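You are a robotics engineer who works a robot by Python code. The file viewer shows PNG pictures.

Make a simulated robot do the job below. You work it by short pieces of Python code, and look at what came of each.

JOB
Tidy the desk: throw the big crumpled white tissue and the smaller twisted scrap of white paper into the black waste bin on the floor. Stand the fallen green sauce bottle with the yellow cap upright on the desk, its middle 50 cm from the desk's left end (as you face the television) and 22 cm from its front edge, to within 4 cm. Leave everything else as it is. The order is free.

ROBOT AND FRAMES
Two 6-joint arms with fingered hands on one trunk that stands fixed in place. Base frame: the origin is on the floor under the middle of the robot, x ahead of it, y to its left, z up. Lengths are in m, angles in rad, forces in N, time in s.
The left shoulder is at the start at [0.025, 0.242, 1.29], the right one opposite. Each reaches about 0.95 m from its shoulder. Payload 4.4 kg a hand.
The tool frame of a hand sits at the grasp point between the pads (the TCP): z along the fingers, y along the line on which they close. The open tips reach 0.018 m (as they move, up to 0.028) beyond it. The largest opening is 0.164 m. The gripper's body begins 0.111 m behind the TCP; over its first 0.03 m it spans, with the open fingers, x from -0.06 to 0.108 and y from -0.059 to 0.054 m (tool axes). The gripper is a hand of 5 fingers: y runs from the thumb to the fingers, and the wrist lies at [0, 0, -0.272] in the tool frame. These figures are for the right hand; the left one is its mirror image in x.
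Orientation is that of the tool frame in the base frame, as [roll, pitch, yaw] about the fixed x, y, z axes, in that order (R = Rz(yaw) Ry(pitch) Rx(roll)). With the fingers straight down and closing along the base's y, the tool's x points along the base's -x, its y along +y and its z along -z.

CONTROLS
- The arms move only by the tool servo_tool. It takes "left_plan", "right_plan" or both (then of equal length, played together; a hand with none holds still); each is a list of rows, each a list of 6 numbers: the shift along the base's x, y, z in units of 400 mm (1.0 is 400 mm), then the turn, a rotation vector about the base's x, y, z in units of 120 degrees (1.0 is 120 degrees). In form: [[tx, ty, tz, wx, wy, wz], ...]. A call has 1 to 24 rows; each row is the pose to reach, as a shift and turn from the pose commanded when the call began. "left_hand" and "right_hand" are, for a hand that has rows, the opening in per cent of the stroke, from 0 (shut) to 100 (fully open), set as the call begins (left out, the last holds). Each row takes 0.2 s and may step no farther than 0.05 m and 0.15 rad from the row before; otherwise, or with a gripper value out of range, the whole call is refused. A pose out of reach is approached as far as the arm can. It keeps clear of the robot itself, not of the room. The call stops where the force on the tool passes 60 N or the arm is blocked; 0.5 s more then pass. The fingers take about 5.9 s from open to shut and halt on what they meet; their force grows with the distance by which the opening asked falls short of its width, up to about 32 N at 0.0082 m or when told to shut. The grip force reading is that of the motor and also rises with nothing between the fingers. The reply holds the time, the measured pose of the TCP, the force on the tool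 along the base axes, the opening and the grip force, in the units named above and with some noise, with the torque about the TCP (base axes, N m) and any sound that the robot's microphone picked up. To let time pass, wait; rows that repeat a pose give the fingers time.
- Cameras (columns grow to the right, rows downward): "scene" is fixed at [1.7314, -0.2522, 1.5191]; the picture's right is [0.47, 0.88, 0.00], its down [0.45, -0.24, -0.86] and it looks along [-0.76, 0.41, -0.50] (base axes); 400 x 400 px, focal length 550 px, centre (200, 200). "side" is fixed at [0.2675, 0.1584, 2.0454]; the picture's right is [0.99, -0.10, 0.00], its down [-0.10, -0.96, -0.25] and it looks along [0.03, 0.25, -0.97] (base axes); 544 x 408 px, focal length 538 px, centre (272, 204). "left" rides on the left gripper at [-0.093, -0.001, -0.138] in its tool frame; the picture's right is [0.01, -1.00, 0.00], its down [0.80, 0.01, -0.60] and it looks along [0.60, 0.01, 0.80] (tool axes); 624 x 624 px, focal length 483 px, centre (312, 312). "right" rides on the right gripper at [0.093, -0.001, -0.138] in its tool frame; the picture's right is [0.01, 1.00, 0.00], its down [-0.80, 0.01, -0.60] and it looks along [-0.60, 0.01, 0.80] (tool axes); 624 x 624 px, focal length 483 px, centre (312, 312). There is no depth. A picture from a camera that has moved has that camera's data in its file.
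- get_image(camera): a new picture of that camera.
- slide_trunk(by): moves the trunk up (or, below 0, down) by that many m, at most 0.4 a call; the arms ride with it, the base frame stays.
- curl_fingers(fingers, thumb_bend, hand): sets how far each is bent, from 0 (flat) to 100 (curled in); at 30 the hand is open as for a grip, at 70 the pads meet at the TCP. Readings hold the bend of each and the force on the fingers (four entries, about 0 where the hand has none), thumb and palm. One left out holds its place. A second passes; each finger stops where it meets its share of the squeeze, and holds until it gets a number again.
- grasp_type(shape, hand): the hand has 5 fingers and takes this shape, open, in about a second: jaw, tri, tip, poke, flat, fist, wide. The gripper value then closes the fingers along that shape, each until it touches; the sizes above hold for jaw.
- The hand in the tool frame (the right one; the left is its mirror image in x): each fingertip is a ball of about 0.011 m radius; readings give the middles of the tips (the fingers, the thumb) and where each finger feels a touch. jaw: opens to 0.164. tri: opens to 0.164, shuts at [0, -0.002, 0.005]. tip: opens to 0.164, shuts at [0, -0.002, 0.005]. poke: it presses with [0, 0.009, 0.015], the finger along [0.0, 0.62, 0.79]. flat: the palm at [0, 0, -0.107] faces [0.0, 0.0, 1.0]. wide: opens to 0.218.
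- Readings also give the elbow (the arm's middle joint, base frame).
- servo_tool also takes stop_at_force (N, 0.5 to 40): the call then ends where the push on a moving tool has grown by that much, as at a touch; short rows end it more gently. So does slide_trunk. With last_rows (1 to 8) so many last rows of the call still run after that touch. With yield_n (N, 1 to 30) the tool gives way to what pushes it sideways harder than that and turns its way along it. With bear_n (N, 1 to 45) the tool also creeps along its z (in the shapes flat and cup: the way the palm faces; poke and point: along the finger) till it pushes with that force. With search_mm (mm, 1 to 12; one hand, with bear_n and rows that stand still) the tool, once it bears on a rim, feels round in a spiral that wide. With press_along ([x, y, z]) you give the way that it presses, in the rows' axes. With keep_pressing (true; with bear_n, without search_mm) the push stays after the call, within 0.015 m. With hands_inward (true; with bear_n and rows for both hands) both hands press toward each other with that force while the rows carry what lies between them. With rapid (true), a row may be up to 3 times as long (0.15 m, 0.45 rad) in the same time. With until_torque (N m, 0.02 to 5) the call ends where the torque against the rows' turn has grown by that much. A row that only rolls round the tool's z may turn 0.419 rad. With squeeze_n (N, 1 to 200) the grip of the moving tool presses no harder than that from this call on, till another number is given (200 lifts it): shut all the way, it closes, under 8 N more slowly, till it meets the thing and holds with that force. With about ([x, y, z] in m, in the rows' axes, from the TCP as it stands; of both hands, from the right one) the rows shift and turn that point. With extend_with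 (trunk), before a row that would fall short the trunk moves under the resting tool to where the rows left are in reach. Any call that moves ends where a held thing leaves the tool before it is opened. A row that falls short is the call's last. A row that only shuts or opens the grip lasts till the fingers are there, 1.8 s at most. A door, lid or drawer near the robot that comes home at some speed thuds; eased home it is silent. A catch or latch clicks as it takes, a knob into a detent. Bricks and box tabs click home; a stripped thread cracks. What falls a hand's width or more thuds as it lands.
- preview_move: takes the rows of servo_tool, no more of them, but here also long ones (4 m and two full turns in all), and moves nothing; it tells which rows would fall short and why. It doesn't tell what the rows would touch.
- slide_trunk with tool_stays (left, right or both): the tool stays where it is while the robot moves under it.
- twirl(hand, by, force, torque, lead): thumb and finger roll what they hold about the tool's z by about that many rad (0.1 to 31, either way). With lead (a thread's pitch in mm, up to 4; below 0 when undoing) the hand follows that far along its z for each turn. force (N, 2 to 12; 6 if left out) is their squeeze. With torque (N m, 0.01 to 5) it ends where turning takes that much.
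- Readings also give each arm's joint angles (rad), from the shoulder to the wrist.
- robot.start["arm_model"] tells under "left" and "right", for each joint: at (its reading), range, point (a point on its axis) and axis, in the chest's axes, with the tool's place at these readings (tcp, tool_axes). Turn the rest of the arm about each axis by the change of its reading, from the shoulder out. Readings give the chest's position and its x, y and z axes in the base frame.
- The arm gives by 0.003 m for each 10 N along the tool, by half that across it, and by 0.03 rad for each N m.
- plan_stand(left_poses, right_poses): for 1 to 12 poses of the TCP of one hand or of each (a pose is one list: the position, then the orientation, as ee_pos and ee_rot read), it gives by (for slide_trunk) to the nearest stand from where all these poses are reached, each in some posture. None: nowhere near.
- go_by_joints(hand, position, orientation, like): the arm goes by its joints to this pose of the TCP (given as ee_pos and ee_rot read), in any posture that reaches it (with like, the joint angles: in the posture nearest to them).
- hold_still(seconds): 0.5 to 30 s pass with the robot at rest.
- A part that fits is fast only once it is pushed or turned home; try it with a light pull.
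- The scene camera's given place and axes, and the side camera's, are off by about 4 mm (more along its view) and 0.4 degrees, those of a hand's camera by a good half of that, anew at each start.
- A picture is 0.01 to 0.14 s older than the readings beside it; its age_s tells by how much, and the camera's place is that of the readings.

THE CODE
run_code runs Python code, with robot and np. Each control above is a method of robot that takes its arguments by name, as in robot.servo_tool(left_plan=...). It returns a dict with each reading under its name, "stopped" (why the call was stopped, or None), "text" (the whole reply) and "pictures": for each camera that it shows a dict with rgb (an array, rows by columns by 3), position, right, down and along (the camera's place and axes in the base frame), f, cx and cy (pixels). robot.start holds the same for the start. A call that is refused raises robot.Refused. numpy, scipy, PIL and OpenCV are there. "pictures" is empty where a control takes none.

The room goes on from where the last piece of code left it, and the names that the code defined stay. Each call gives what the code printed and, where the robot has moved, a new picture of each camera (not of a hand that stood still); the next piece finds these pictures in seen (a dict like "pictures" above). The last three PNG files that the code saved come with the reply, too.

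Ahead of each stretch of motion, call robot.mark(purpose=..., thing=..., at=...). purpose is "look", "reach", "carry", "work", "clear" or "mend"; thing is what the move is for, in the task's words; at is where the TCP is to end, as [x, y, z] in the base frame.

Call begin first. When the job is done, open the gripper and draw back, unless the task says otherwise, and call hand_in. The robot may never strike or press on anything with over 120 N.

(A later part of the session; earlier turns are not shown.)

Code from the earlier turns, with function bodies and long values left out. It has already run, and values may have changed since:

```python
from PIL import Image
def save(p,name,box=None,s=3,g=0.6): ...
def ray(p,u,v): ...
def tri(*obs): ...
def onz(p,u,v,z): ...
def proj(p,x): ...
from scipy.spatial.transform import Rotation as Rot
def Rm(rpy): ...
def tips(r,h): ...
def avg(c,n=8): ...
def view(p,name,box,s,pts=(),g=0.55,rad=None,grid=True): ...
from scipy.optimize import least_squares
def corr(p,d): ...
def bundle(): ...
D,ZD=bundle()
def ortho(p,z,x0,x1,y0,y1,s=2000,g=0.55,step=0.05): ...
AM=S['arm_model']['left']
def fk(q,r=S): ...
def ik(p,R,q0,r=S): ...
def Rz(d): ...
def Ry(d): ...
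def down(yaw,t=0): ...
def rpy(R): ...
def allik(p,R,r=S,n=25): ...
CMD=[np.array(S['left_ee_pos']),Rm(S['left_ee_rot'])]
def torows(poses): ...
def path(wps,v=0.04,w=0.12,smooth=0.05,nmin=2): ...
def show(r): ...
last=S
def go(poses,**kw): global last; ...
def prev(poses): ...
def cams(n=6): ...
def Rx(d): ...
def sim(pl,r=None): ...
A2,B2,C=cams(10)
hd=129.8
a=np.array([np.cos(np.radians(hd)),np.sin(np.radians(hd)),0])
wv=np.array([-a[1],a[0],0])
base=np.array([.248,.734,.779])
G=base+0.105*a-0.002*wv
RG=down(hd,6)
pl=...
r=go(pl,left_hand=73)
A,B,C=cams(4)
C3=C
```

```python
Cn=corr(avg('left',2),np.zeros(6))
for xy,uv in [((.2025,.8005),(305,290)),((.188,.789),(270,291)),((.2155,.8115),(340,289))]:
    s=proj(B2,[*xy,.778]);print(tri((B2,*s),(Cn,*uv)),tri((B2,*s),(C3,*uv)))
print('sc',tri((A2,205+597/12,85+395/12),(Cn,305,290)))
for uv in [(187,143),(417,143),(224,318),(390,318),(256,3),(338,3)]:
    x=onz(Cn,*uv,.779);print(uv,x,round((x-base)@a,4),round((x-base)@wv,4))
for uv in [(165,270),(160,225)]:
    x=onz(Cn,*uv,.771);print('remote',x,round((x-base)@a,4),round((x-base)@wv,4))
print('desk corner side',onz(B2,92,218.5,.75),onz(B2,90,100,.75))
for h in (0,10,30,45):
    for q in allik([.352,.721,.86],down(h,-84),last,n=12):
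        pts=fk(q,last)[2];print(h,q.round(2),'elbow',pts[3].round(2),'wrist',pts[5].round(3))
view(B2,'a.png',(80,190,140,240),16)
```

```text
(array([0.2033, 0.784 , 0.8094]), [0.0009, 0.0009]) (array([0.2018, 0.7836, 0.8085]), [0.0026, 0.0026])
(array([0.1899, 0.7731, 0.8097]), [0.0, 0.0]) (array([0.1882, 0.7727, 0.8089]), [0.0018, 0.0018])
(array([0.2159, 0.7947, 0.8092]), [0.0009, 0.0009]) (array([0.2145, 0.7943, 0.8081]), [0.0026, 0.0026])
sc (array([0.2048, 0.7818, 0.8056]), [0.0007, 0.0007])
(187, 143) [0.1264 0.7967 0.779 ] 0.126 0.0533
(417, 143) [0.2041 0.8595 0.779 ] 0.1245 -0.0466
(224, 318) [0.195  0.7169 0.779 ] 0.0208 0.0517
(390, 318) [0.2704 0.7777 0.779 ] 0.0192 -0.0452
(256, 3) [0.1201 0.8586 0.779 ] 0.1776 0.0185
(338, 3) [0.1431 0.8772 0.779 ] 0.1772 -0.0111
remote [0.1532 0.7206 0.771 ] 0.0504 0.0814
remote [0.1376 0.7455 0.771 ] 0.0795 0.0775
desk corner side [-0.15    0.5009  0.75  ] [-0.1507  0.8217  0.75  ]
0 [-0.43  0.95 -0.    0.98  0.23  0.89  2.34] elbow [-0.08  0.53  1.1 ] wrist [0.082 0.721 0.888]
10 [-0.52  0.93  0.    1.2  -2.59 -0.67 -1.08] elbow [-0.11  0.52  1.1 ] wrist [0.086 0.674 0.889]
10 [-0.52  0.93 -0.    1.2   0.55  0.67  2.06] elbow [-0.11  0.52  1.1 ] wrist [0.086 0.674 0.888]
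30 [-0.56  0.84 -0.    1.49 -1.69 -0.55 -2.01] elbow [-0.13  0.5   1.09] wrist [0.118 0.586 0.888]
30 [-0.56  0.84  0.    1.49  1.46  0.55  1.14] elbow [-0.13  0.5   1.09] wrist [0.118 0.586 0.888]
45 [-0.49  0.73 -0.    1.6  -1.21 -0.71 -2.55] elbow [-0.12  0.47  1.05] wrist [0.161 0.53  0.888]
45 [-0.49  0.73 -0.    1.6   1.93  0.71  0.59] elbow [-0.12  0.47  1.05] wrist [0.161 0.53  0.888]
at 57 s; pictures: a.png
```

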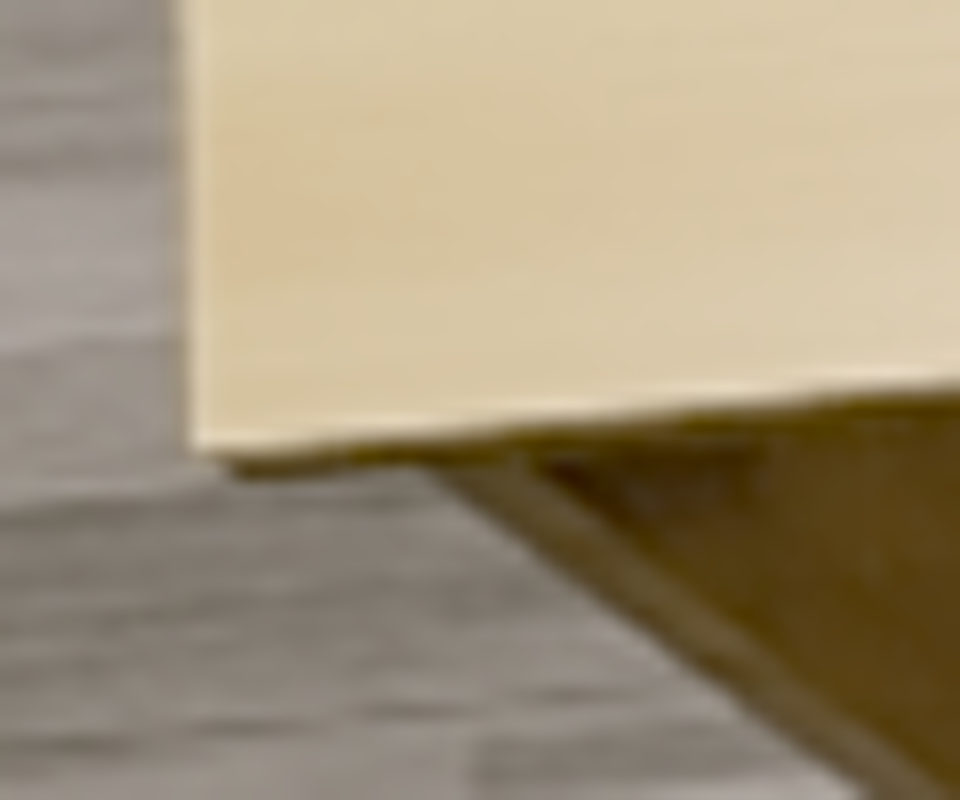

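```python
CMD[0]=np.array(last['left_ee_pos'])
G=base+0.097*a+0.0025*wv;G[2]=0.783
r=go(path([([G[0],G[1],.825],RG),(G,RG)],v=0.01,smooth=0.01),left_hand=67,stop_at_force=4)
print([(round((t-base)@a,3),round((t-base)@wv,4),round(t[2],4)) for t in tips(r,'left')])
A,B,C=cams(4)
view(A,'b.png',(205,75,305,165),11,g=0.45);view(C,'a.png',(0,0,624,624),1.6,g=0.35)
```

```text
stopped None t 60.8
  left_ee_pos [0.1866, 0.8063, 0.7832]
  left_ee_rot [-3.14, -0.102, -0.871]
  left_ft_force [-0.4, 0.4, 0.2]
  left_ft_torque [0.0, 0.0, 0.01]
  left_grip_width 0.1103
  left_grip_force 0.1
  left_shape jaw
  left_bend [43.0, 43.0]
  left_finger forces [0.0, 0.0, 0.0, 0.0, 0.0, 0.0]
  left_fingertips [[-0.0437, 0.0662, 0.0074], [-0.0136, 0.066, 0.0074], [0.0146, 0.066, 0.0074], [0.0431, 0.0659, 0.0071], [0.0002, -0.0694, 0.0035]]
  left_joint angles [-0.326, 1.285, 0.0, 0.897, -1.461, 1.161, -0.161]
  left_elbow [-0.018, 0.5809, 1.1938]
  chest position [0.009, 0.008, 1.2881]
[(np.float64(0.137), np.float64(0.0673), np.float64(0.7713)), (np.float64(0.107), np.float64(0.0669), np.float64(0.7743)), (np.float64(0.079), np.float64(0.0668), np.float64(0.7772)), (np.float64(0.051), np.float64(0.0666), np.float64(0.7804)), (np.float64(0.095), np.float64(-0.0685), np.float64(0.7798))]
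at 61 s; pictures: scene, left, side, b.png, a.png
```

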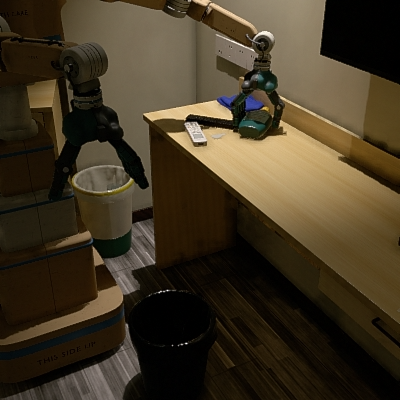

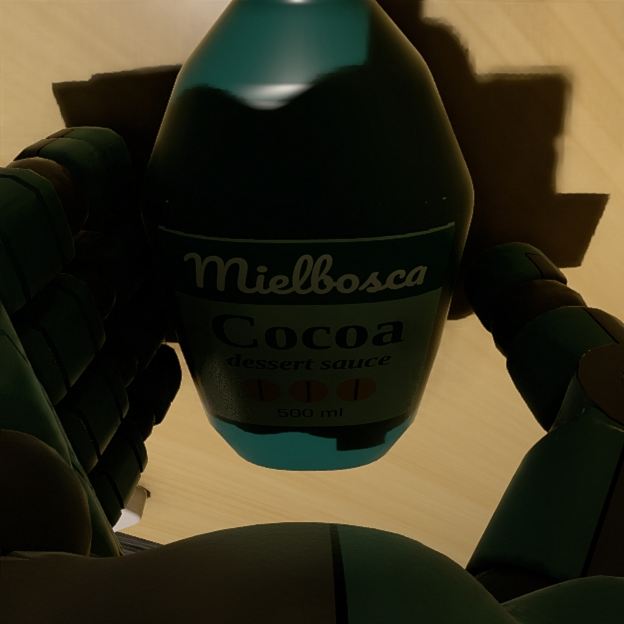

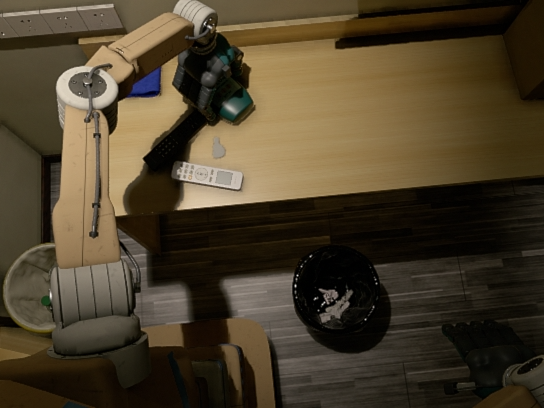

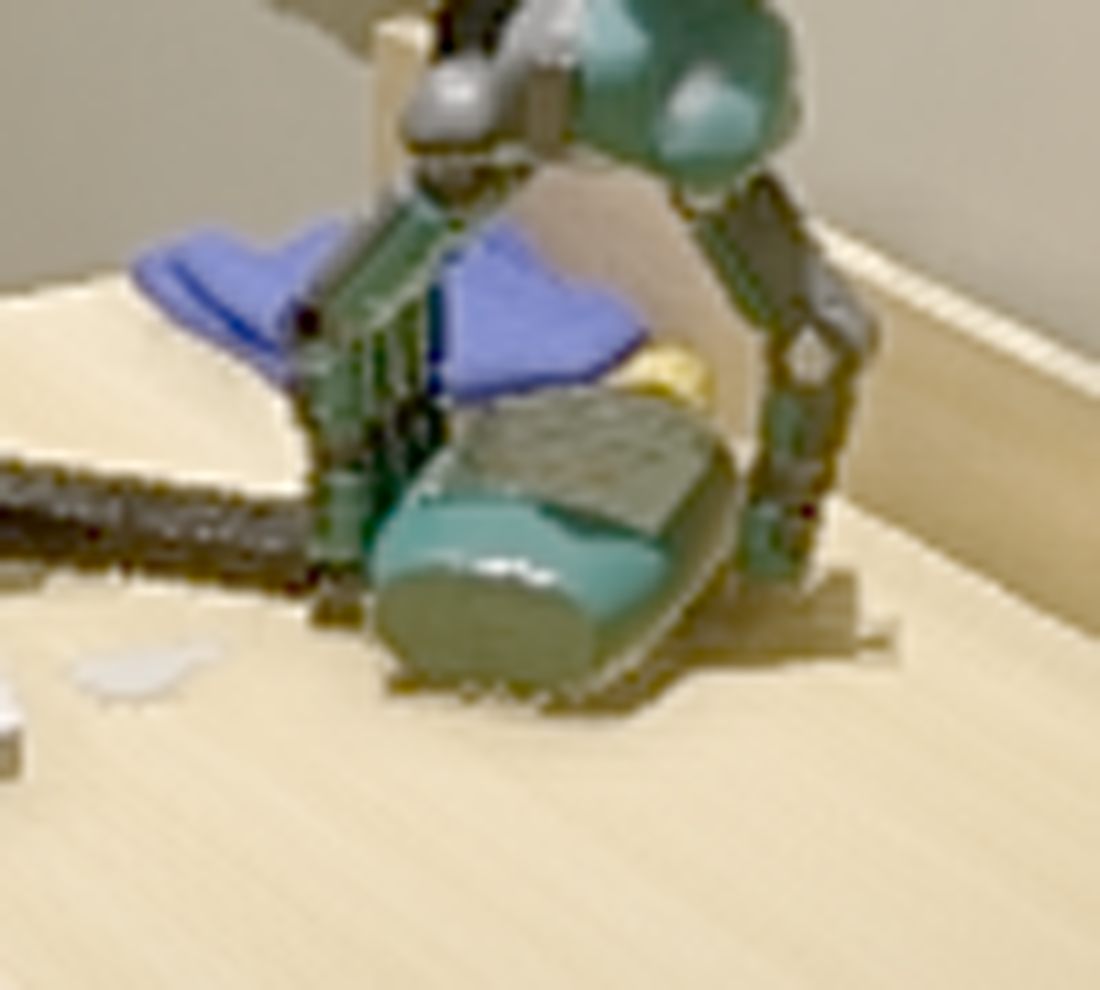

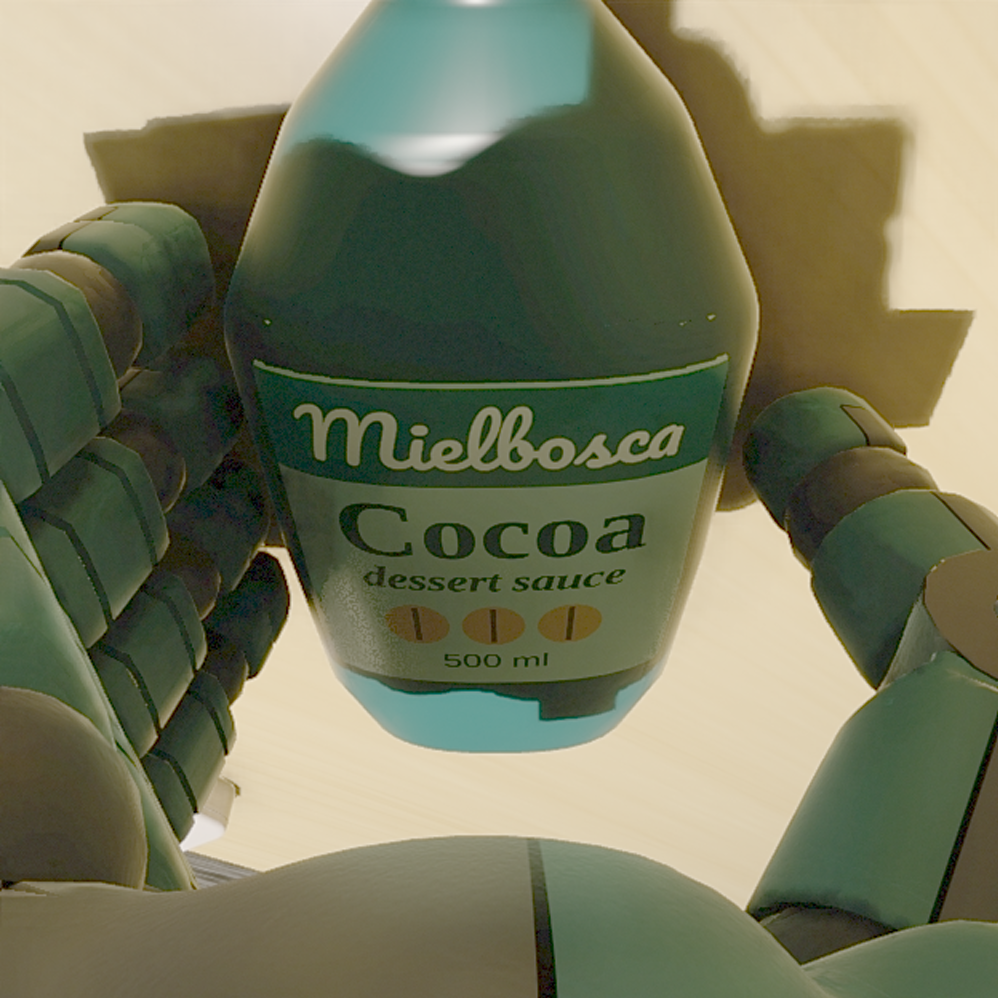

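```python
C_before=C
r=go([(CMD[0]+[0,0,-.0045],CMD[1])],left_hand=63)
r=go([tuple(CMD)],left_hand=0,squeeze_n=26)
if r['left_grip_force']<20: r=go([tuple(CMD)]*3)
rg=r
A,B,C=cams(3);C_grip=C
view(C,'a.png',(0,0,624,624),1.6,g=0.35)
```

```text
stopped None t 61.5
  left_ee_pos [0.1873, 0.8053, 0.7795]
  left_ee_rot [-3.141, -0.104, -0.872]
  left_ft_force [0.0, -0.1, -0.1]
  left_ft_torque [0.0, -0.01, -0.04]
  left_grip_width 0.1052
  left_grip_force 5.2
  left_shape jaw
  left_bend [45.0, 44.0]
  left_finger forces [0.1, 0.0, 0.0, 0.1, 0.1, 0.1]
  left_fingertips [[-0.0424, 0.0633, 0.0074], [-0.0142, 0.063, 0.0077], [0.0137, 0.0634, 0.0069], [0.0428, 0.0631, 0.0079], [0.0002, -0.0656, 0.0044]]
  left_joint angles [-0.311, 1.274, 0.0, 0.883, -1.473, 1.164, -0.168]
  left_elbow [-0.0149, 0.58, 1.1873]
  chest position [0.0091, 0.0081, 1.288]
stopped None t 63.3
  left_ee_pos [0.1862, 0.8052, 0.7779]
  left_ee_rot [-3.141, -0.104, -0.872]
  left_ft_force [-1.0, -0.5, 0.0]
  left_mean force [-0.49, -0.44, -0.12]
  left_ft_torque [-0.06, 0.02, -0.05]
  left_grip_width 0.0895
  left_grip_force 26.3
  left_shape jaw
  left_bend [48.0, 48.0]
  left_finger forces [0.9, 10.8, 9.0, 6.7, 27.1, 0.1]
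  left_fingertips [[-0.0433, 0.0552, 0.0059], [-0.0138, 0.0566, 0.0067], [0.014, 0.0562, 0.0058], [0.0429, 0.0562, 0.0047], [0.0001, -0.0593, 0.0022]]
  left_touch [[-0.0378, 0.047, 0.0049], [-0.0135, 0.0485, 0.003], [0.0137, 0.0481, 0.0047], [0.042, 0.0467, 0.0054], [0.0001, -0.0484, 0.0014]]
  left_joint angles [-0.311, 1.272, 0.0, 0.883, -1.475, 1.164, -0.169]
  left_elbow [-0.0169, 0.5801, 1.1883]
  chest position [0.0091, 0.0084, 1.288]
at 63 s; pictures: scene, left, side, a.png
```

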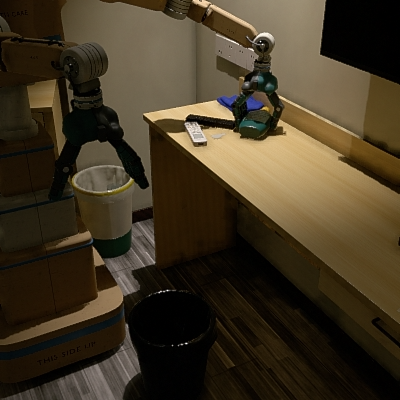

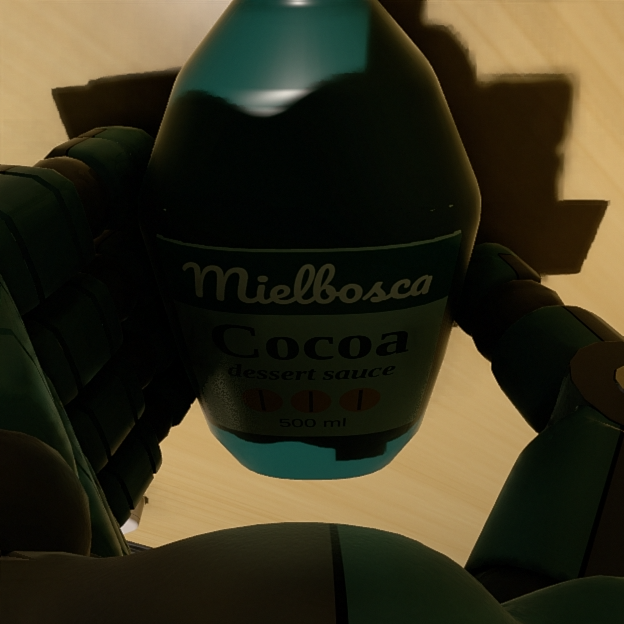

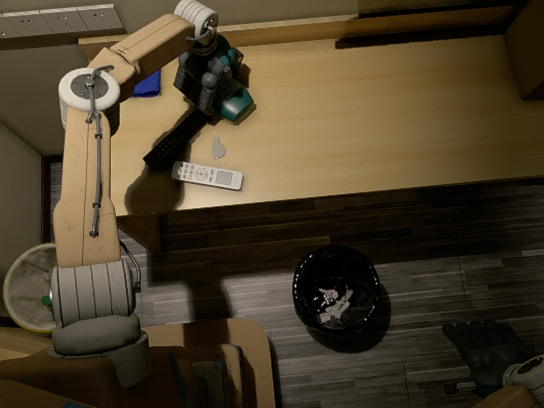

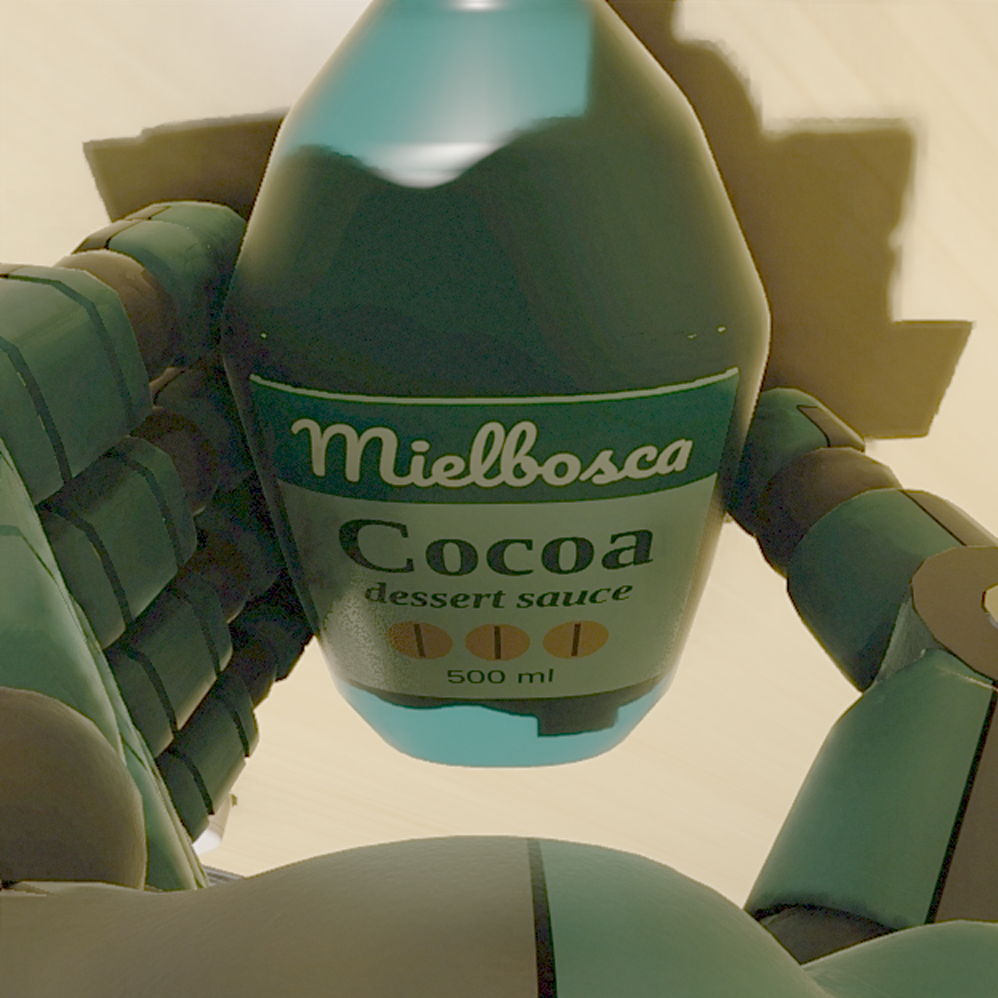

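```python
pg=np.array(rg['left_ee_pos']);Rg=Rm(rg['left_ee_rot'])
bt=Rg.T@(base+0.003*wv-pg);at=Rg.T@a
print('base in tool',bt,'axis',at)
lift=[([pg[0]+.003,pg[1]-.004,.83],RG),([.215,.775,.885],RG)]
for h in (0,):
    pl=path(lift+[([.35,.721,.90],down(h,-84))],v=0.035,w=0.14)
    print(h,len(pl));sim(pl)
    if len(pl)<=24: prev(pl)
q1,_=ik(np.array(lift[1][0]),RG,np.array(last['left_joint angles']),last)
for h in (35,):
    q2,e=ik(np.array([.35,.721,.90]),down(h,-84),np.array([-.5,.8,0,1.5,-1.5,-.6,-2.2]),last)
    print(q1.round(2),q2.round(2),e)
    for t in np.linspace(0,1,11):
        p,R,pts=fk(q1+(q2-q1)*t,last);print(p.round(3),(R@at).round(2),R[:,2].round(2),(p+R@bt).round(3))
```

```text
base in tool [0.09386012 0.00149271 0.00868994] axis [-0.99458829 -0.0042168  -0.10380925]
0 23
[0.185 0.805 0.793] [-0.29  1.28  0.    0.86 -1.47  1.19 -0.18] 0.0 el [-0.01  0.58  1.19] wr [0.17 0.83 1.06]
[0.191 0.8   0.821] [-0.38  1.36  0.    0.97 -1.39  1.17 -0.12] 0.0 el [-0.02  0.59  1.22] wr [0.17 0.82 1.09]
[0.201 0.79  0.851] [-0.48  1.47  0.    1.08 -1.28  1.13 -0.06] 0.0 el [-0.03  0.6   1.26] wr [0.18 0.81 1.12]
[0.211 0.78  0.872] [-0.6   1.58  0.    1.19 -1.17  1.03 -0.03] 0.0 el [-0.02  0.6   1.29] wr [0.19 0.79 1.14]
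[0.221 0.773 0.884] [-0.78  1.72  0.    1.3  -1.01  0.84 -0.07] 0.0001 el [-0.01  0.59  1.34] wr [0.19 0.77 1.15]
[0.229 0.769 0.887] [-0.96  1.85  0.    1.38 -0.86  0.61 -0.18] 0.0059 el [0.02 0.59 1.37] wr [0.19 0.75 1.15]
[0.236 0.766 0.887] [-1.04  1.91  0.    1.44 -0.83  0.44 -0.24] 0.0156 el [0.03 0.59 1.38] wr [0.19 0.74 1.14]
[0.244 0.763 0.888] [-1.08  1.93  0.    1.51 -0.95  0.28 -0.2 ] 0.0237 el [0.04 0.58 1.39] wr [0.19 0.72 1.13]
[0.251 0.76  0.889] [-1.12  1.93  0.    1.58 -1.49  0.12  0.25] 0.0283 el [0.04 0.58 1.39] wr [0.18 0.7  1.11]
[0.259 0.758 0.89 ] [-1.07  1.86  0.    1.64 -2.44  0.16  1.02] 0.0299 el [0.02 0.59 1.38] wr [0.17 0.68 1.1 ]
[0.266 0.755 0.891] [-1.02  1.79  0.    1.7  -2.86  0.26  1.26] 0.0302 el [-0.01  0.59  1.36] wr [0.16 0.66 1.09]
[0.274 0.752 0.892] [-0.93  1.68  0.    1.71 -2.86  0.32  1.03] 0.0373 el [-0.03  0.59  1.34] wr [0.16 0.65 1.08]
[0.281 0.749 0.892] [-0.86  1.58  0.    1.69 -2.86  0.32  0.83] 0.0492 el [-0.05  0.59  1.31] wr [0.16 0.66 1.07]
[0.288 0.746 0.893] [-0.8   1.5   0.    1.64 -2.86  0.25  0.63] 0.0629 el [-0.06  0.59  1.29] wr [0.16 0.67 1.06]
[0.296 0.743 0.894] [-0.74  1.41  0.    1.55 -2.86  0.1   0.42] 0.0752 el [-0.08  0.59  1.26] wr [0.15 0.69 1.04]
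[0.303 0.74  0.895] [-0.97  1.43  0.    1.74 -1.09 -0.46 -1.48] 0.0 el [-0.1   0.58  1.29] wr [0.09 0.64 1.03]
[0.311 0.737 0.896] [-0.91  1.33  0.    1.68 -1.36 -0.44 -1.41] 0.0 el [-0.12  0.57  1.26] wr [0.08 0.64 1.01]
[0.318 0.734 0.896] [-0.85  1.25  0.    1.61 -1.68 -0.45 -1.28] 0.0 el [-0.13  0.56  1.23] wr [0.08 0.65 0.99]
[0.326 0.731 0.897] [-0.79  1.19  0.    1.52 -2.   -0.49 -1.12] 0.0 el [-0.13  0.56  1.21] wr [0.07 0.67 0.97]
[0.333 0.728 0.898] [-0.73  1.13  0.    1.43 -2.29 -0.56 -1.  ] 0.0 el [-0.13  0.55  1.18] wr [0.07 0.68 0.96]
[0.341 0.725 0.899] [-0.66  1.09  0.    1.32 -2.52 -0.66 -0.91] 0.0 el [-0.12  0.55  1.16] wr [0.07 0.7  0.94]
[0.347 0.722 0.9  ] [-0.59  1.06  0.    1.21 -2.68 -0.77 -0.87] 0.0001 el [-0.11  0.54  1.14] wr [0.08 0.71 0.93]
[0.35  0.721 0.9  ] [-0.55  1.05  0.    1.16 -2.75 -0.82 -0.86] 0.0001 el [-0.1   0.54  1.14] wr [0.08 0.72 0.93]
left hand would fall short: row 6, 7, 8, 9, 10, 11, 12, 13, 14, 15, 16, 17, 18, 19, 20, 21, 22, 23 (row 6: the arm can't take that pose from this posture; short by 0.005 m and 0.07 rad; another posture of the arm reaches the last pose; with extend_with the robot looks for a place from which the rows are in reach)
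left fingertips at the last pose, as now bent (base frame): [[0.364, 0.776, 0.942], [0.361, 0.776, 0.914], [0.358, 0.776, 0.886], [0.355, 0.776, 0.857], [0.356, 0.661, 0.9]]
[-0.6   1.6   0.    1.18 -1.13  1.07 -0.01] [-0.63  0.91  0.    1.68 -1.29 -0.64 -2.33] 2.6519500602782255e-07
[0.215 0.775 0.885] [-0.64  0.77 -0.  ] [ 0.07 -0.08 -0.99] [0.274 0.702 0.886]
[0.24  0.771 0.855] [-0.45  0.89 -0.02] [ 0.2  -0.04 -0.98] [0.281 0.686 0.858]
[0.265 0.764 0.833] [-0.26  0.96  0.02] [ 0.33 -0.   -0.94] [0.289 0.673 0.832]
[0.29  0.757 0.819] [-0.09  0.99  0.12] [ 0.46  0.04 -0.89] [0.298 0.663 0.808]
[0.314 0.749 0.812] [0.04 0.96 0.27] [ 0.58  0.1  -0.81] [0.309 0.658 0.788]
[0.334 0.741 0.814] [0.11 0.89 0.44] [ 0.68  0.15 -0.72] [0.322 0.657 0.772]
[0.35  0.734 0.821] [0.14 0.77 0.62] [ 0.76  0.22 -0.61] [0.336 0.662 0.763]
[0.361 0.729 0.835] [0.12 0.61 0.78] [ 0.82  0.3  -0.49] [0.349 0.672 0.762]
[0.365 0.725 0.854] [0.07 0.42 0.9 ] [ 0.85  0.38 -0.36] [0.357 0.686 0.769]
[0.362 0.723 0.876] [0.02 0.21 0.98] [ 0.85  0.48 -0.23] [0.358 0.703 0.784]
[0.35  0.721 0.9  ] [ 0. -0.  1.] [ 0.81  0.57 -0.1 ] [0.348 0.722 0.806]
at 63 s; pictures: scene, side
```

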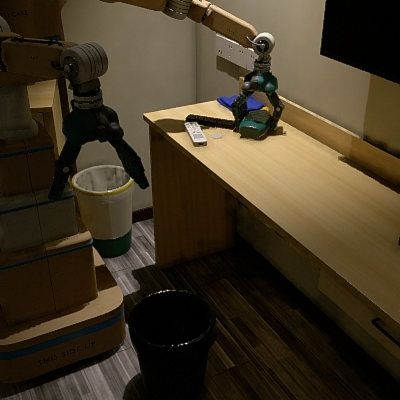

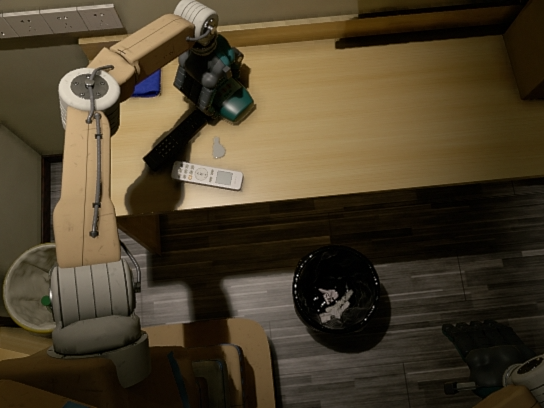

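```python
import time
AX=np.array(AM['axis']);PT=np.array(AM['point']);Q0=np.array(AM['at'])
def fkb(Q,r):
    n=len(Q);R=np.tile(np.eye(3),(n,1,1));t=np.zeros((n,3));pts=[]
    for i in range(7):
        pts.append(R@PT[i]+t)
        if i==2: continue
        Ri=Rot.from_rotvec(np.outer(Q[:,i]-Q0[i],AX[i]/np.linalg.norm(AX[i]))).as_matrix()
        t=t+np.einsum('nij,nj->ni',R,PT[i]-Ri@PT[i]);R=R@Ri
    Cc=np.array(r['chest axes']).T;c=np.array(r['chest position'])
    return (R@np.array(AM['tcp'])+t)@Cc.T+c, Cc@R@np.array(AM['tool_axes']).T, np.stack(pts,1)@Cc.T+c
yt=np.array([0,1.,0]);nt=np.cross(at,yt)
BP=np.array([bt+at*s+yt*w*np.cos(k)+nt*th*np.sin(k) for s,w,th in [(0,.04,.023),(.03,.049,.029),(.13,.049,.029),(.22,.016,.016)] for k in np.arange(8)*np.pi/4]+[[.055,.07,.015],[-.055,.07,.015],[0,-.075,.015],[.064,.06,-.11],[.06,-.06,-.14],[-.11,0,-.14]])
qs,_=ik(CMD[0],CMD[1],np.array(last['left_joint angles']),last)
def optimise(qe,N=22):
    s=np.linspace(0,1,N+1);Qi=qs+np.outer(s,qe-qs)
    zmin=np.minimum(0.748+0.017*np.arange(N+1),0.80)
    def full(x): return np.vstack([qs,x.reshape(N-1,7),qe])
    def f(x):
        Q=full(x);p,R,pts=fkb(Q,last)
        W=np.einsum('nij,kj->nki',R,BP)+p[:,None]
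        dr=Rot.from_matrix(R[1:]@R[:-1].transpose(0,2,1)).as_rotvec()
        Qp=np.vstack([qs,Q,qe]);pp=np.vstack([p[0],p,p[-1]])
        return np.concatenate([np.diff(Q,axis=0).ravel()*.5,np.diff(Qp,2,axis=0).ravel()*2,np.diff(p,axis=0).ravel()*6,np.diff(pp,2,axis=0).ravel()*12,dr.ravel()*1.5,
          60*np.maximum(0,zmin[:,None]-W[:,:,2]).ravel(),40*np.maximum(0,W[:,:,1]-0.918).ravel(),5*np.maximum(0,Q[:,1]-1.5),
          30*(p[1:3,:2]-p[0,:2]).ravel(),5*dr[:2].ravel()])
    o=least_squares(f,Qi[1:-1].ravel(),max_nfev=60);Q=full(o.x);p,R,pts=fkb(Q,last)
    return Q,p,R,pts,o.cost
OPT={}
for name,h,q0 in [('A',0,[-.5,1,0,1,.2,.9,2.3]),('B',40,[-.5,.8,0,1.5,-1.3,-.6,-2.4])]:
    qe,e=ik(np.array([.35,.721,.895]),down(h,-84),np.array(q0),last)
    Q,p,R,pts,c=optimise(qe);print(name,c)
    for i in range(1,len(Q)): print(p[i].round(3),Q[i].round(2),'ax',(R[i]@at).round(2),'low',round((BP@R[i].T+p[i])[:,2].min(),3),'wr',pts[i,5].round(2),round(Rot.from_matrix(R[i]@R[i-1].T).magnitude(),3))
    OPT[name]=[(p[i],Rot.from_matrix(R[i]).as_matrix()) for i in range(1,len(Q))]
    prev(OPT[name])
```

```text
A 1.0680833800826381
[0.184 0.807 0.793] [-0.27  1.28 -0.    0.83 -1.48  1.22 -0.19] ax [-0.65  0.76 -0.01] low 0.765 wr [0.17 0.83 1.06] 0.019
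[0.185 0.806 0.811] [-0.29  1.32 -0.    0.85 -1.44  1.24 -0.15] ax [-0.66  0.75 -0.01] low 0.782 wr [0.17 0.83 1.08] 0.028
[0.188 0.801 0.828] [-0.3   1.35 -0.    0.84 -1.36  1.28 -0.06] ax [-0.75  0.66 -0.05] low 0.799 wr [0.17 0.84 1.1 ] 0.131
[0.193 0.791 0.841] [-0.3   1.36 -0.    0.82 -1.27  1.32  0.06] ax [-0.84  0.53 -0.1 ] low 0.81 wr [0.16 0.85 1.11] 0.175
[0.2   0.78  0.852] [-0.31  1.37 -0.    0.8  -1.18  1.36  0.19] ax [-0.92  0.37 -0.15] low 0.818 wr [0.16 0.85 1.11] 0.191
[0.207 0.769 0.86 ] [-0.32  1.37 -0.    0.78 -1.09  1.38  0.33] ax [-0.96  0.19 -0.18] low 0.823 wr [0.15 0.86 1.11] 0.197
[0.215 0.758 0.867] [-0.32  1.37 -0.    0.76 -0.99  1.41  0.47] ax [-0.98  0.   -0.19] low 0.826 wr [0.14 0.86 1.11] 0.2
[0.223 0.748 0.873] [-0.34  1.36 -0.    0.75 -0.9   1.42  0.61] ax [-0.97 -0.18 -0.18] low 0.825 wr [0.13 0.86 1.1 ] 0.201
[0.232 0.738 0.879] [-0.35  1.35 -0.    0.74 -0.8   1.42  0.75] ax [-0.92 -0.36 -0.15] low 0.824 wr [0.12 0.86 1.09] 0.202
[0.242 0.73  0.884] [-0.37  1.33 -0.    0.74 -0.7   1.42  0.9 ] ax [-0.85 -0.51 -0.09] low 0.823 wr [0.11 0.86 1.08] 0.202
[0.252 0.724 0.888] [-0.39  1.31  0.    0.75 -0.6   1.41  1.04] ax [-0.76 -0.64 -0.01] low 0.823 wr [0.1  0.86 1.07] 0.203
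[0.262 0.718 0.892] [-0.41  1.29  0.    0.76 -0.5   1.38  1.18] ax [-0.66 -0.75  0.09] low 0.823 wr [0.09 0.85 1.06] 0.203
[0.272 0.714 0.895] [-0.43  1.27  0.    0.78 -0.41  1.35  1.32] ax [-0.55 -0.81  0.2 ] low 0.825 wr [0.08 0.84 1.04] 0.204
[0.283 0.711 0.898] [-0.45  1.24  0.    0.81 -0.31  1.31  1.45] ax [-0.43 -0.84  0.33] low 0.828 wr [0.08 0.83 1.03] 0.204
[0.293 0.71  0.9  ] [-0.47  1.22  0.    0.85 -0.21  1.26  1.58] ax [-0.32 -0.83  0.46] low 0.826 wr [0.07 0.82 1.01] 0.204
[0.303 0.71  0.902] [-0.49  1.19  0.    0.89 -0.12  1.2   1.71] ax [-0.21 -0.78  0.59] low 0.817 wr [0.07 0.81 1.  ] 0.204
[0.313 0.71  0.903] [-0.51  1.17  0.    0.94 -0.03  1.13  1.83] ax [-0.13 -0.69  0.71] low 0.81 wr [0.07 0.79 0.98] 0.204
[0.323 0.712 0.903] [-0.53  1.14  0.    0.99  0.06  1.06  1.94] ax [-0.06 -0.58  0.82] low 0.805 wr [0.07 0.78 0.97] 0.203
[0.332 0.714 0.902] [-0.54  1.11  0.    1.04  0.15  0.99  2.05] ax [-0.01 -0.43  0.9 ] low 0.801 wr [0.07 0.76 0.96] 0.201
[0.34  0.717 0.901] [-0.54  1.09  0.    1.08  0.24  0.92  2.15] ax [ 0.02 -0.28  0.96] low 0.8 wr [0.07 0.75 0.94] 0.196
[0.346 0.719 0.898] [-0.54  1.06 -0.    1.11  0.31  0.87  2.23] ax [ 0.02 -0.12  0.99] low 0.8 wr [0.08 0.73 0.93] 0.18
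[0.35  0.721 0.895] [-0.54  1.03  0.    1.14  0.37  0.83  2.29] ax [ 0. -0.  1.] low 0.801 wr [0.08 0.72 0.92] 0.135
left hand would fall short: row 19 (row 19: the arm is stretched; short by 0.009 m and 5.585 rad; another posture of the arm reaches the last pose; with extend_with the robot looks for a place from which the rows are in reach)
left fingertips at the last pose, as now bent (base frame): [[0.364, 0.776, 0.937], [0.361, 0.776, 0.909], [0.358, 0.776, 0.881], [0.355, 0.776, 0.852], [0.356, 0.661, 0.895]]
B 0.5750716102603965
[0.184 0.807 0.793] [-0.29  1.28 -0.    0.85 -1.47  1.2  -0.2 ] ax [-0.63  0.78 -0.  ] low 0.765 wr [0.17 0.83 1.06] 0.009
[0.186 0.807 0.81 ] [-0.34  1.33 -0.    0.9  -1.41  1.18 -0.19] ax [-0.62  0.78 -0.01] low 0.782 wr [0.17 0.83 1.08] 0.016
[0.196 0.805 0.827] [-0.4   1.38 -0.    0.97 -1.35  1.14 -0.22] ax [-0.57  0.82 -0.  ] low 0.799 wr [0.17 0.82 1.1 ] 0.073
[0.211 0.802 0.836] [-0.46  1.42  0.    1.05 -1.29  1.06 -0.27] ax [-0.5   0.86 -0.  ] low 0.808 wr [0.17 0.81 1.1 ] 0.096
[0.228 0.798 0.841] [-0.51  1.45  0.    1.11 -1.23  0.96 -0.33] ax [-0.43  0.9   0.01] low 0.809 wr [0.17 0.8  1.11] 0.11
[0.245 0.796 0.844] [-0.56  1.47  0.    1.17 -1.18  0.84 -0.41] ax [-0.36  0.93  0.03] low 0.807 wr [0.17 0.79 1.11] 0.119
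[0.262 0.794 0.847] [-0.61  1.49  0.    1.23 -1.13  0.71 -0.51] ax [-0.28  0.96  0.06] low 0.807 wr [0.17 0.78 1.1 ] 0.124
[0.278 0.793 0.85 ] [-0.65  1.5  -0.    1.28 -1.08  0.58 -0.61] ax [-0.22  0.97  0.11] low 0.806 wr [0.17 0.77 1.1 ] 0.128
[0.293 0.793 0.854] [-0.69  1.5  -0.    1.32 -1.03  0.45 -0.73] ax [-0.16  0.97  0.17] low 0.802 wr [0.16 0.76 1.09] 0.13
[0.306 0.793 0.86 ] [-0.73  1.5   0.    1.37 -0.99  0.32 -0.85] ax [-0.11  0.96  0.26] low 0.8 wr [0.16 0.75 1.08] 0.132
[0.317 0.793 0.867] [-0.76  1.5  -0.    1.42 -0.94  0.18 -0.98] ax [-0.07  0.93  0.35] low 0.8 wr [0.15 0.73 1.07] 0.134
[0.325 0.791 0.873] [-0.78  1.49 -0.    1.47 -0.91  0.05 -1.12] ax [-0.04  0.89  0.45] low 0.8 wr [0.15 0.72 1.06] 0.135
[0.331 0.787 0.88 ] [-0.79  1.46 -0.    1.52 -0.89 -0.08 -1.26] ax [-0.02  0.84  0.55] low 0.801 wr [0.14 0.7  1.05] 0.134
[0.336 0.782 0.886] [-0.79  1.42 -0.    1.57 -0.88 -0.19 -1.42] ax [-0.02  0.76  0.65] low 0.8 wr [0.13 0.68 1.04] 0.133
[0.34  0.776 0.891] [-0.78  1.36  0.    1.61 -0.88 -0.3  -1.57] ax [-0.02  0.68  0.73] low 0.8 wr [0.13 0.67 1.03] 0.132
[0.343 0.768 0.896] [-0.76  1.3  -0.    1.65 -0.9  -0.4  -1.73] ax [-0.03  0.58  0.81] low 0.8 wr [0.13 0.65 1.01] 0.129
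[0.346 0.76  0.899] [-0.73  1.22 -0.    1.68 -0.93 -0.48 -1.89] ax [-0.04  0.48  0.88] low 0.8 wr [0.13 0.63 0.99] 0.127
[0.347 0.751 0.901] [-0.7   1.13 -0.    1.7  -0.98 -0.55 -2.05] ax [-0.04  0.36  0.93] low 0.8 wr [0.13 0.61 0.98] 0.122
[0.349 0.741 0.9  ] [-0.66  1.05 -0.    1.71 -1.03 -0.61 -2.19] ax [-0.04  0.25  0.97] low 0.8 wr [0.13 0.59 0.96] 0.117
[0.349 0.732 0.899] [-0.63  0.96 -0.    1.71 -1.08 -0.65 -2.32] ax [-0.03  0.15  0.99] low 0.8 wr [0.14 0.57 0.94] 0.108
[0.35  0.725 0.897] [-0.6   0.9   0.    1.7  -1.14 -0.68 -2.42] ax [-0.02  0.06  1.  ] low 0.8 wr [0.14 0.56 0.93] 0.093
[0.35  0.721 0.895] [-0.59  0.86  0.    1.7  -1.17 -0.7  -2.49] ax [ 0. -0.  1.] low 0.801 wr [0.14 0.55 0.92] 0.065
every row is in reach
left fingertips at the last pose, as now bent (base frame): [[0.325, 0.77, 0.937], [0.323, 0.768, 0.909], [0.321, 0.766, 0.881], [0.319, 0.764, 0.852], [0.393, 0.676, 0.895]]
at 63 s; pictures: scene, side
```

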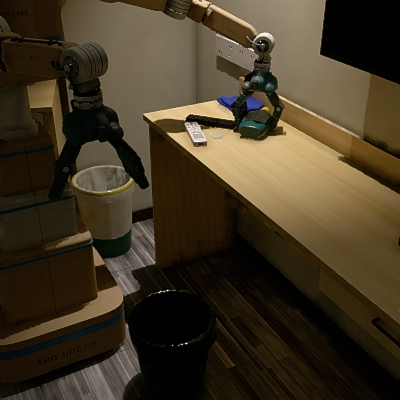

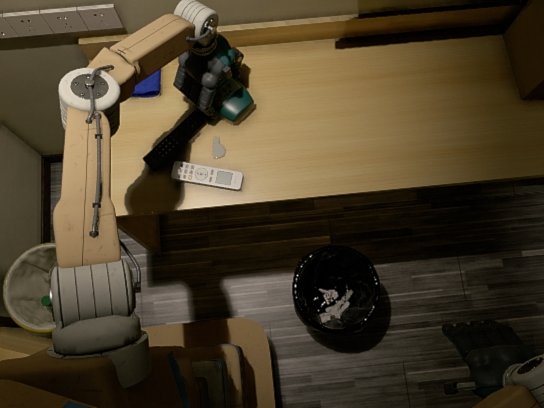

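```python
robot.mark(purpose='carry',thing='green sauce bottle with the yellow cap',at=[.35,.721,.845])
PB=OPT['B']
r=go(PB[:3])
A,B,C=cams(3)
view(C,'a.png',(0,0,624,624),1.6,g=0.35)
```

```text
stopped None t 64.4
  left_ee_pos [0.1997, 0.8039, 0.8268]
  left_ee_rot [-3.096, -0.106, -0.961]
  left_ft_force [-1.2, 0.1, -5.9]
  left_ft_torque [0.04, -0.07, 0.01]
  left_grip_width 0.0891
  left_grip_force 26.3
  left_shape jaw
  left_bend [48.0, 48.0]
  left_finger forces [1.0, 10.8, 9.2, 6.6, 26.8, 0.0]
  left_fingertips [[-0.0433, 0.0552, 0.0059], [-0.0138, 0.0566, 0.0067], [0.014, 0.0562, 0.0058], [0.0429, 0.0562, 0.0047], [0.0001, -0.0593, 0.0022]]
  left_touch [[-0.0382, 0.0464, 0.0045], [-0.0134, 0.0478, 0.0034], [0.0144, 0.0489, 0.004], [0.0427, 0.0472, 0.0062], [0.0005, -0.0486, 0.0008]]
  left_joint angles [-0.473, 1.421, 0.0, 1.04, -1.295, 1.086, -0.188]
  left_elbow [-0.0316, 0.5907, 1.242]
  chest position [0.0103, 0.0075, 1.2887]
at 64 s; pictures: scene, left, side, a.png
```

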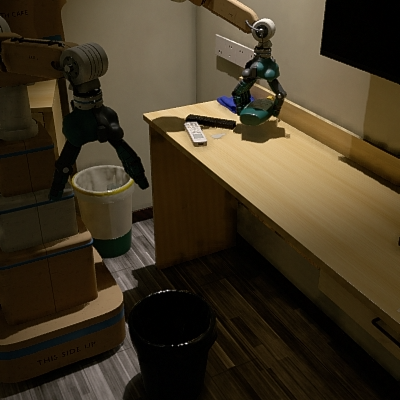

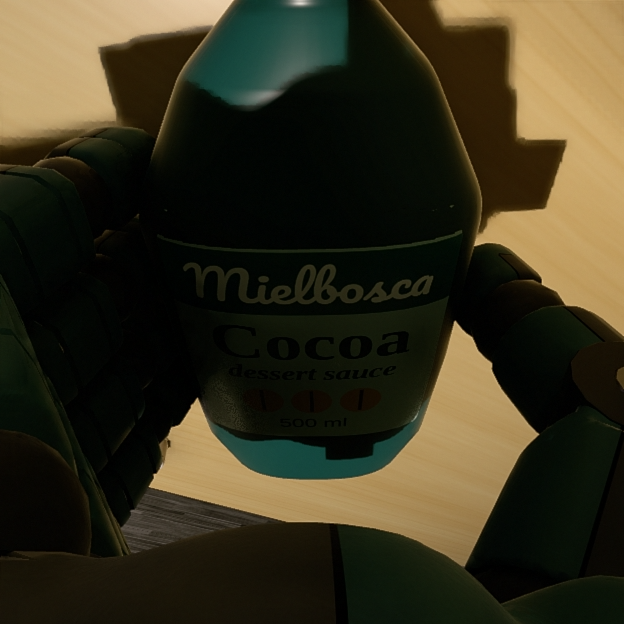

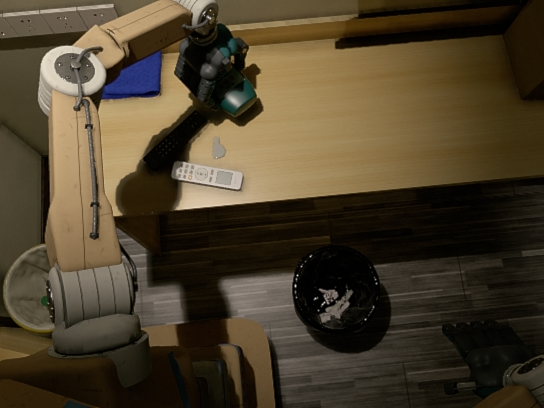

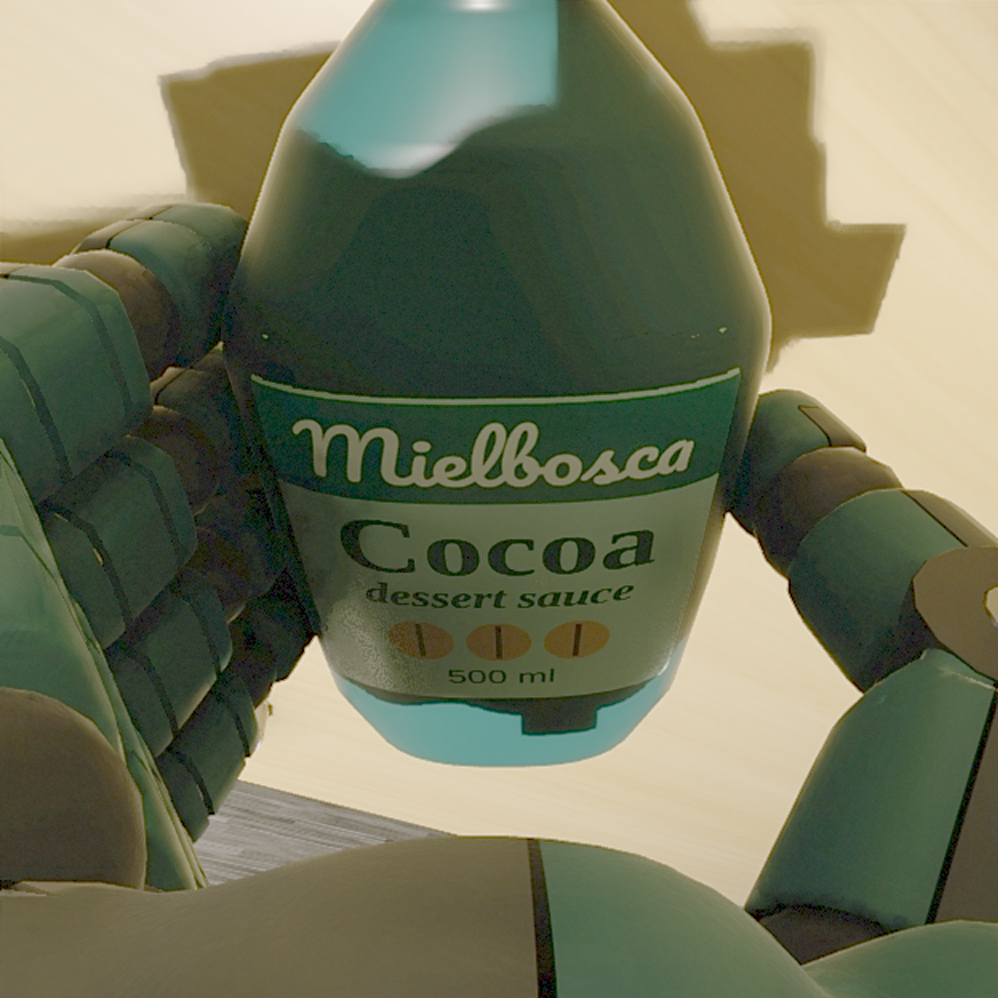

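```python
t=robot.preview_move(left_plan=torows(PB[3:]))['text'];print(t)
if t.startswith('every row'):
    r=go(PB[3:])
    A,B,C=cams(5)
    p=np.array(r['left_ee_pos']);R=Rm(r['left_ee_rot']);print('axis',R@at,'base',p+R@bt)
    W=BP[:32]@R.T+p
    view(C,'a.png',(0,0,624,624),1.6,g=0.35);view(A,'b.png',(150,50,310,190),8,W);view(B,'c.png',(170,50,350,210),7,W)
```

```text
every row is in reach
left fingertips at the last pose, as now bent (base frame): [[0.325, 0.77, 0.937], [0.323, 0.768, 0.909], [0.321, 0.766, 0.881], [0.319, 0.764, 0.852], [0.393, 0.676, 0.895]]
stopped None t 69.2
  left_ee_pos [0.3529, 0.7181, 0.896]
  left_ee_rot [-3.066, 1.465, -2.374]
  left_ft_force [0.5, 0.0, -5.4]
  left_ft_torque [0.02, 0.04, 0.01]
  left_grip_width 0.0892
  left_grip_force 26.0
  left_shape jaw
  left_bend [48.0, 48.0]
  left_finger forces [0.8, 10.7, 8.9, 6.8, 26.9, 0.1]
  left_fingertips [[-0.0433, 0.0552, 0.0059], [-0.0138, 0.0566, 0.0067], [0.014, 0.0562, 0.0058], [0.0429, 0.0562, 0.0047], [0.0001, -0.0593, 0.0022]]
  left_touch [[-0.0385, 0.0468, 0.0056], [-0.0145, 0.0479, 0.0035], [0.0138, 0.0479, 0.0038], [0.0411, 0.0471, 0.0063], [0.0003, -0.0491, 0.0017]]
  left_joint angles [-0.607, 0.869, 0.0, 1.724, -1.178, -0.712, -2.475]
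  left_elbow [-0.135, 0.5002, 1.1036]
  chest position [0.009, 0.0073, 1.289]
axis [-0.00124553  0.00384957  0.99999181] base [0.35147103 0.7178775  0.80173774]
at 69 s; pictures: scene, left, side, a.png, b.png, c.png
```

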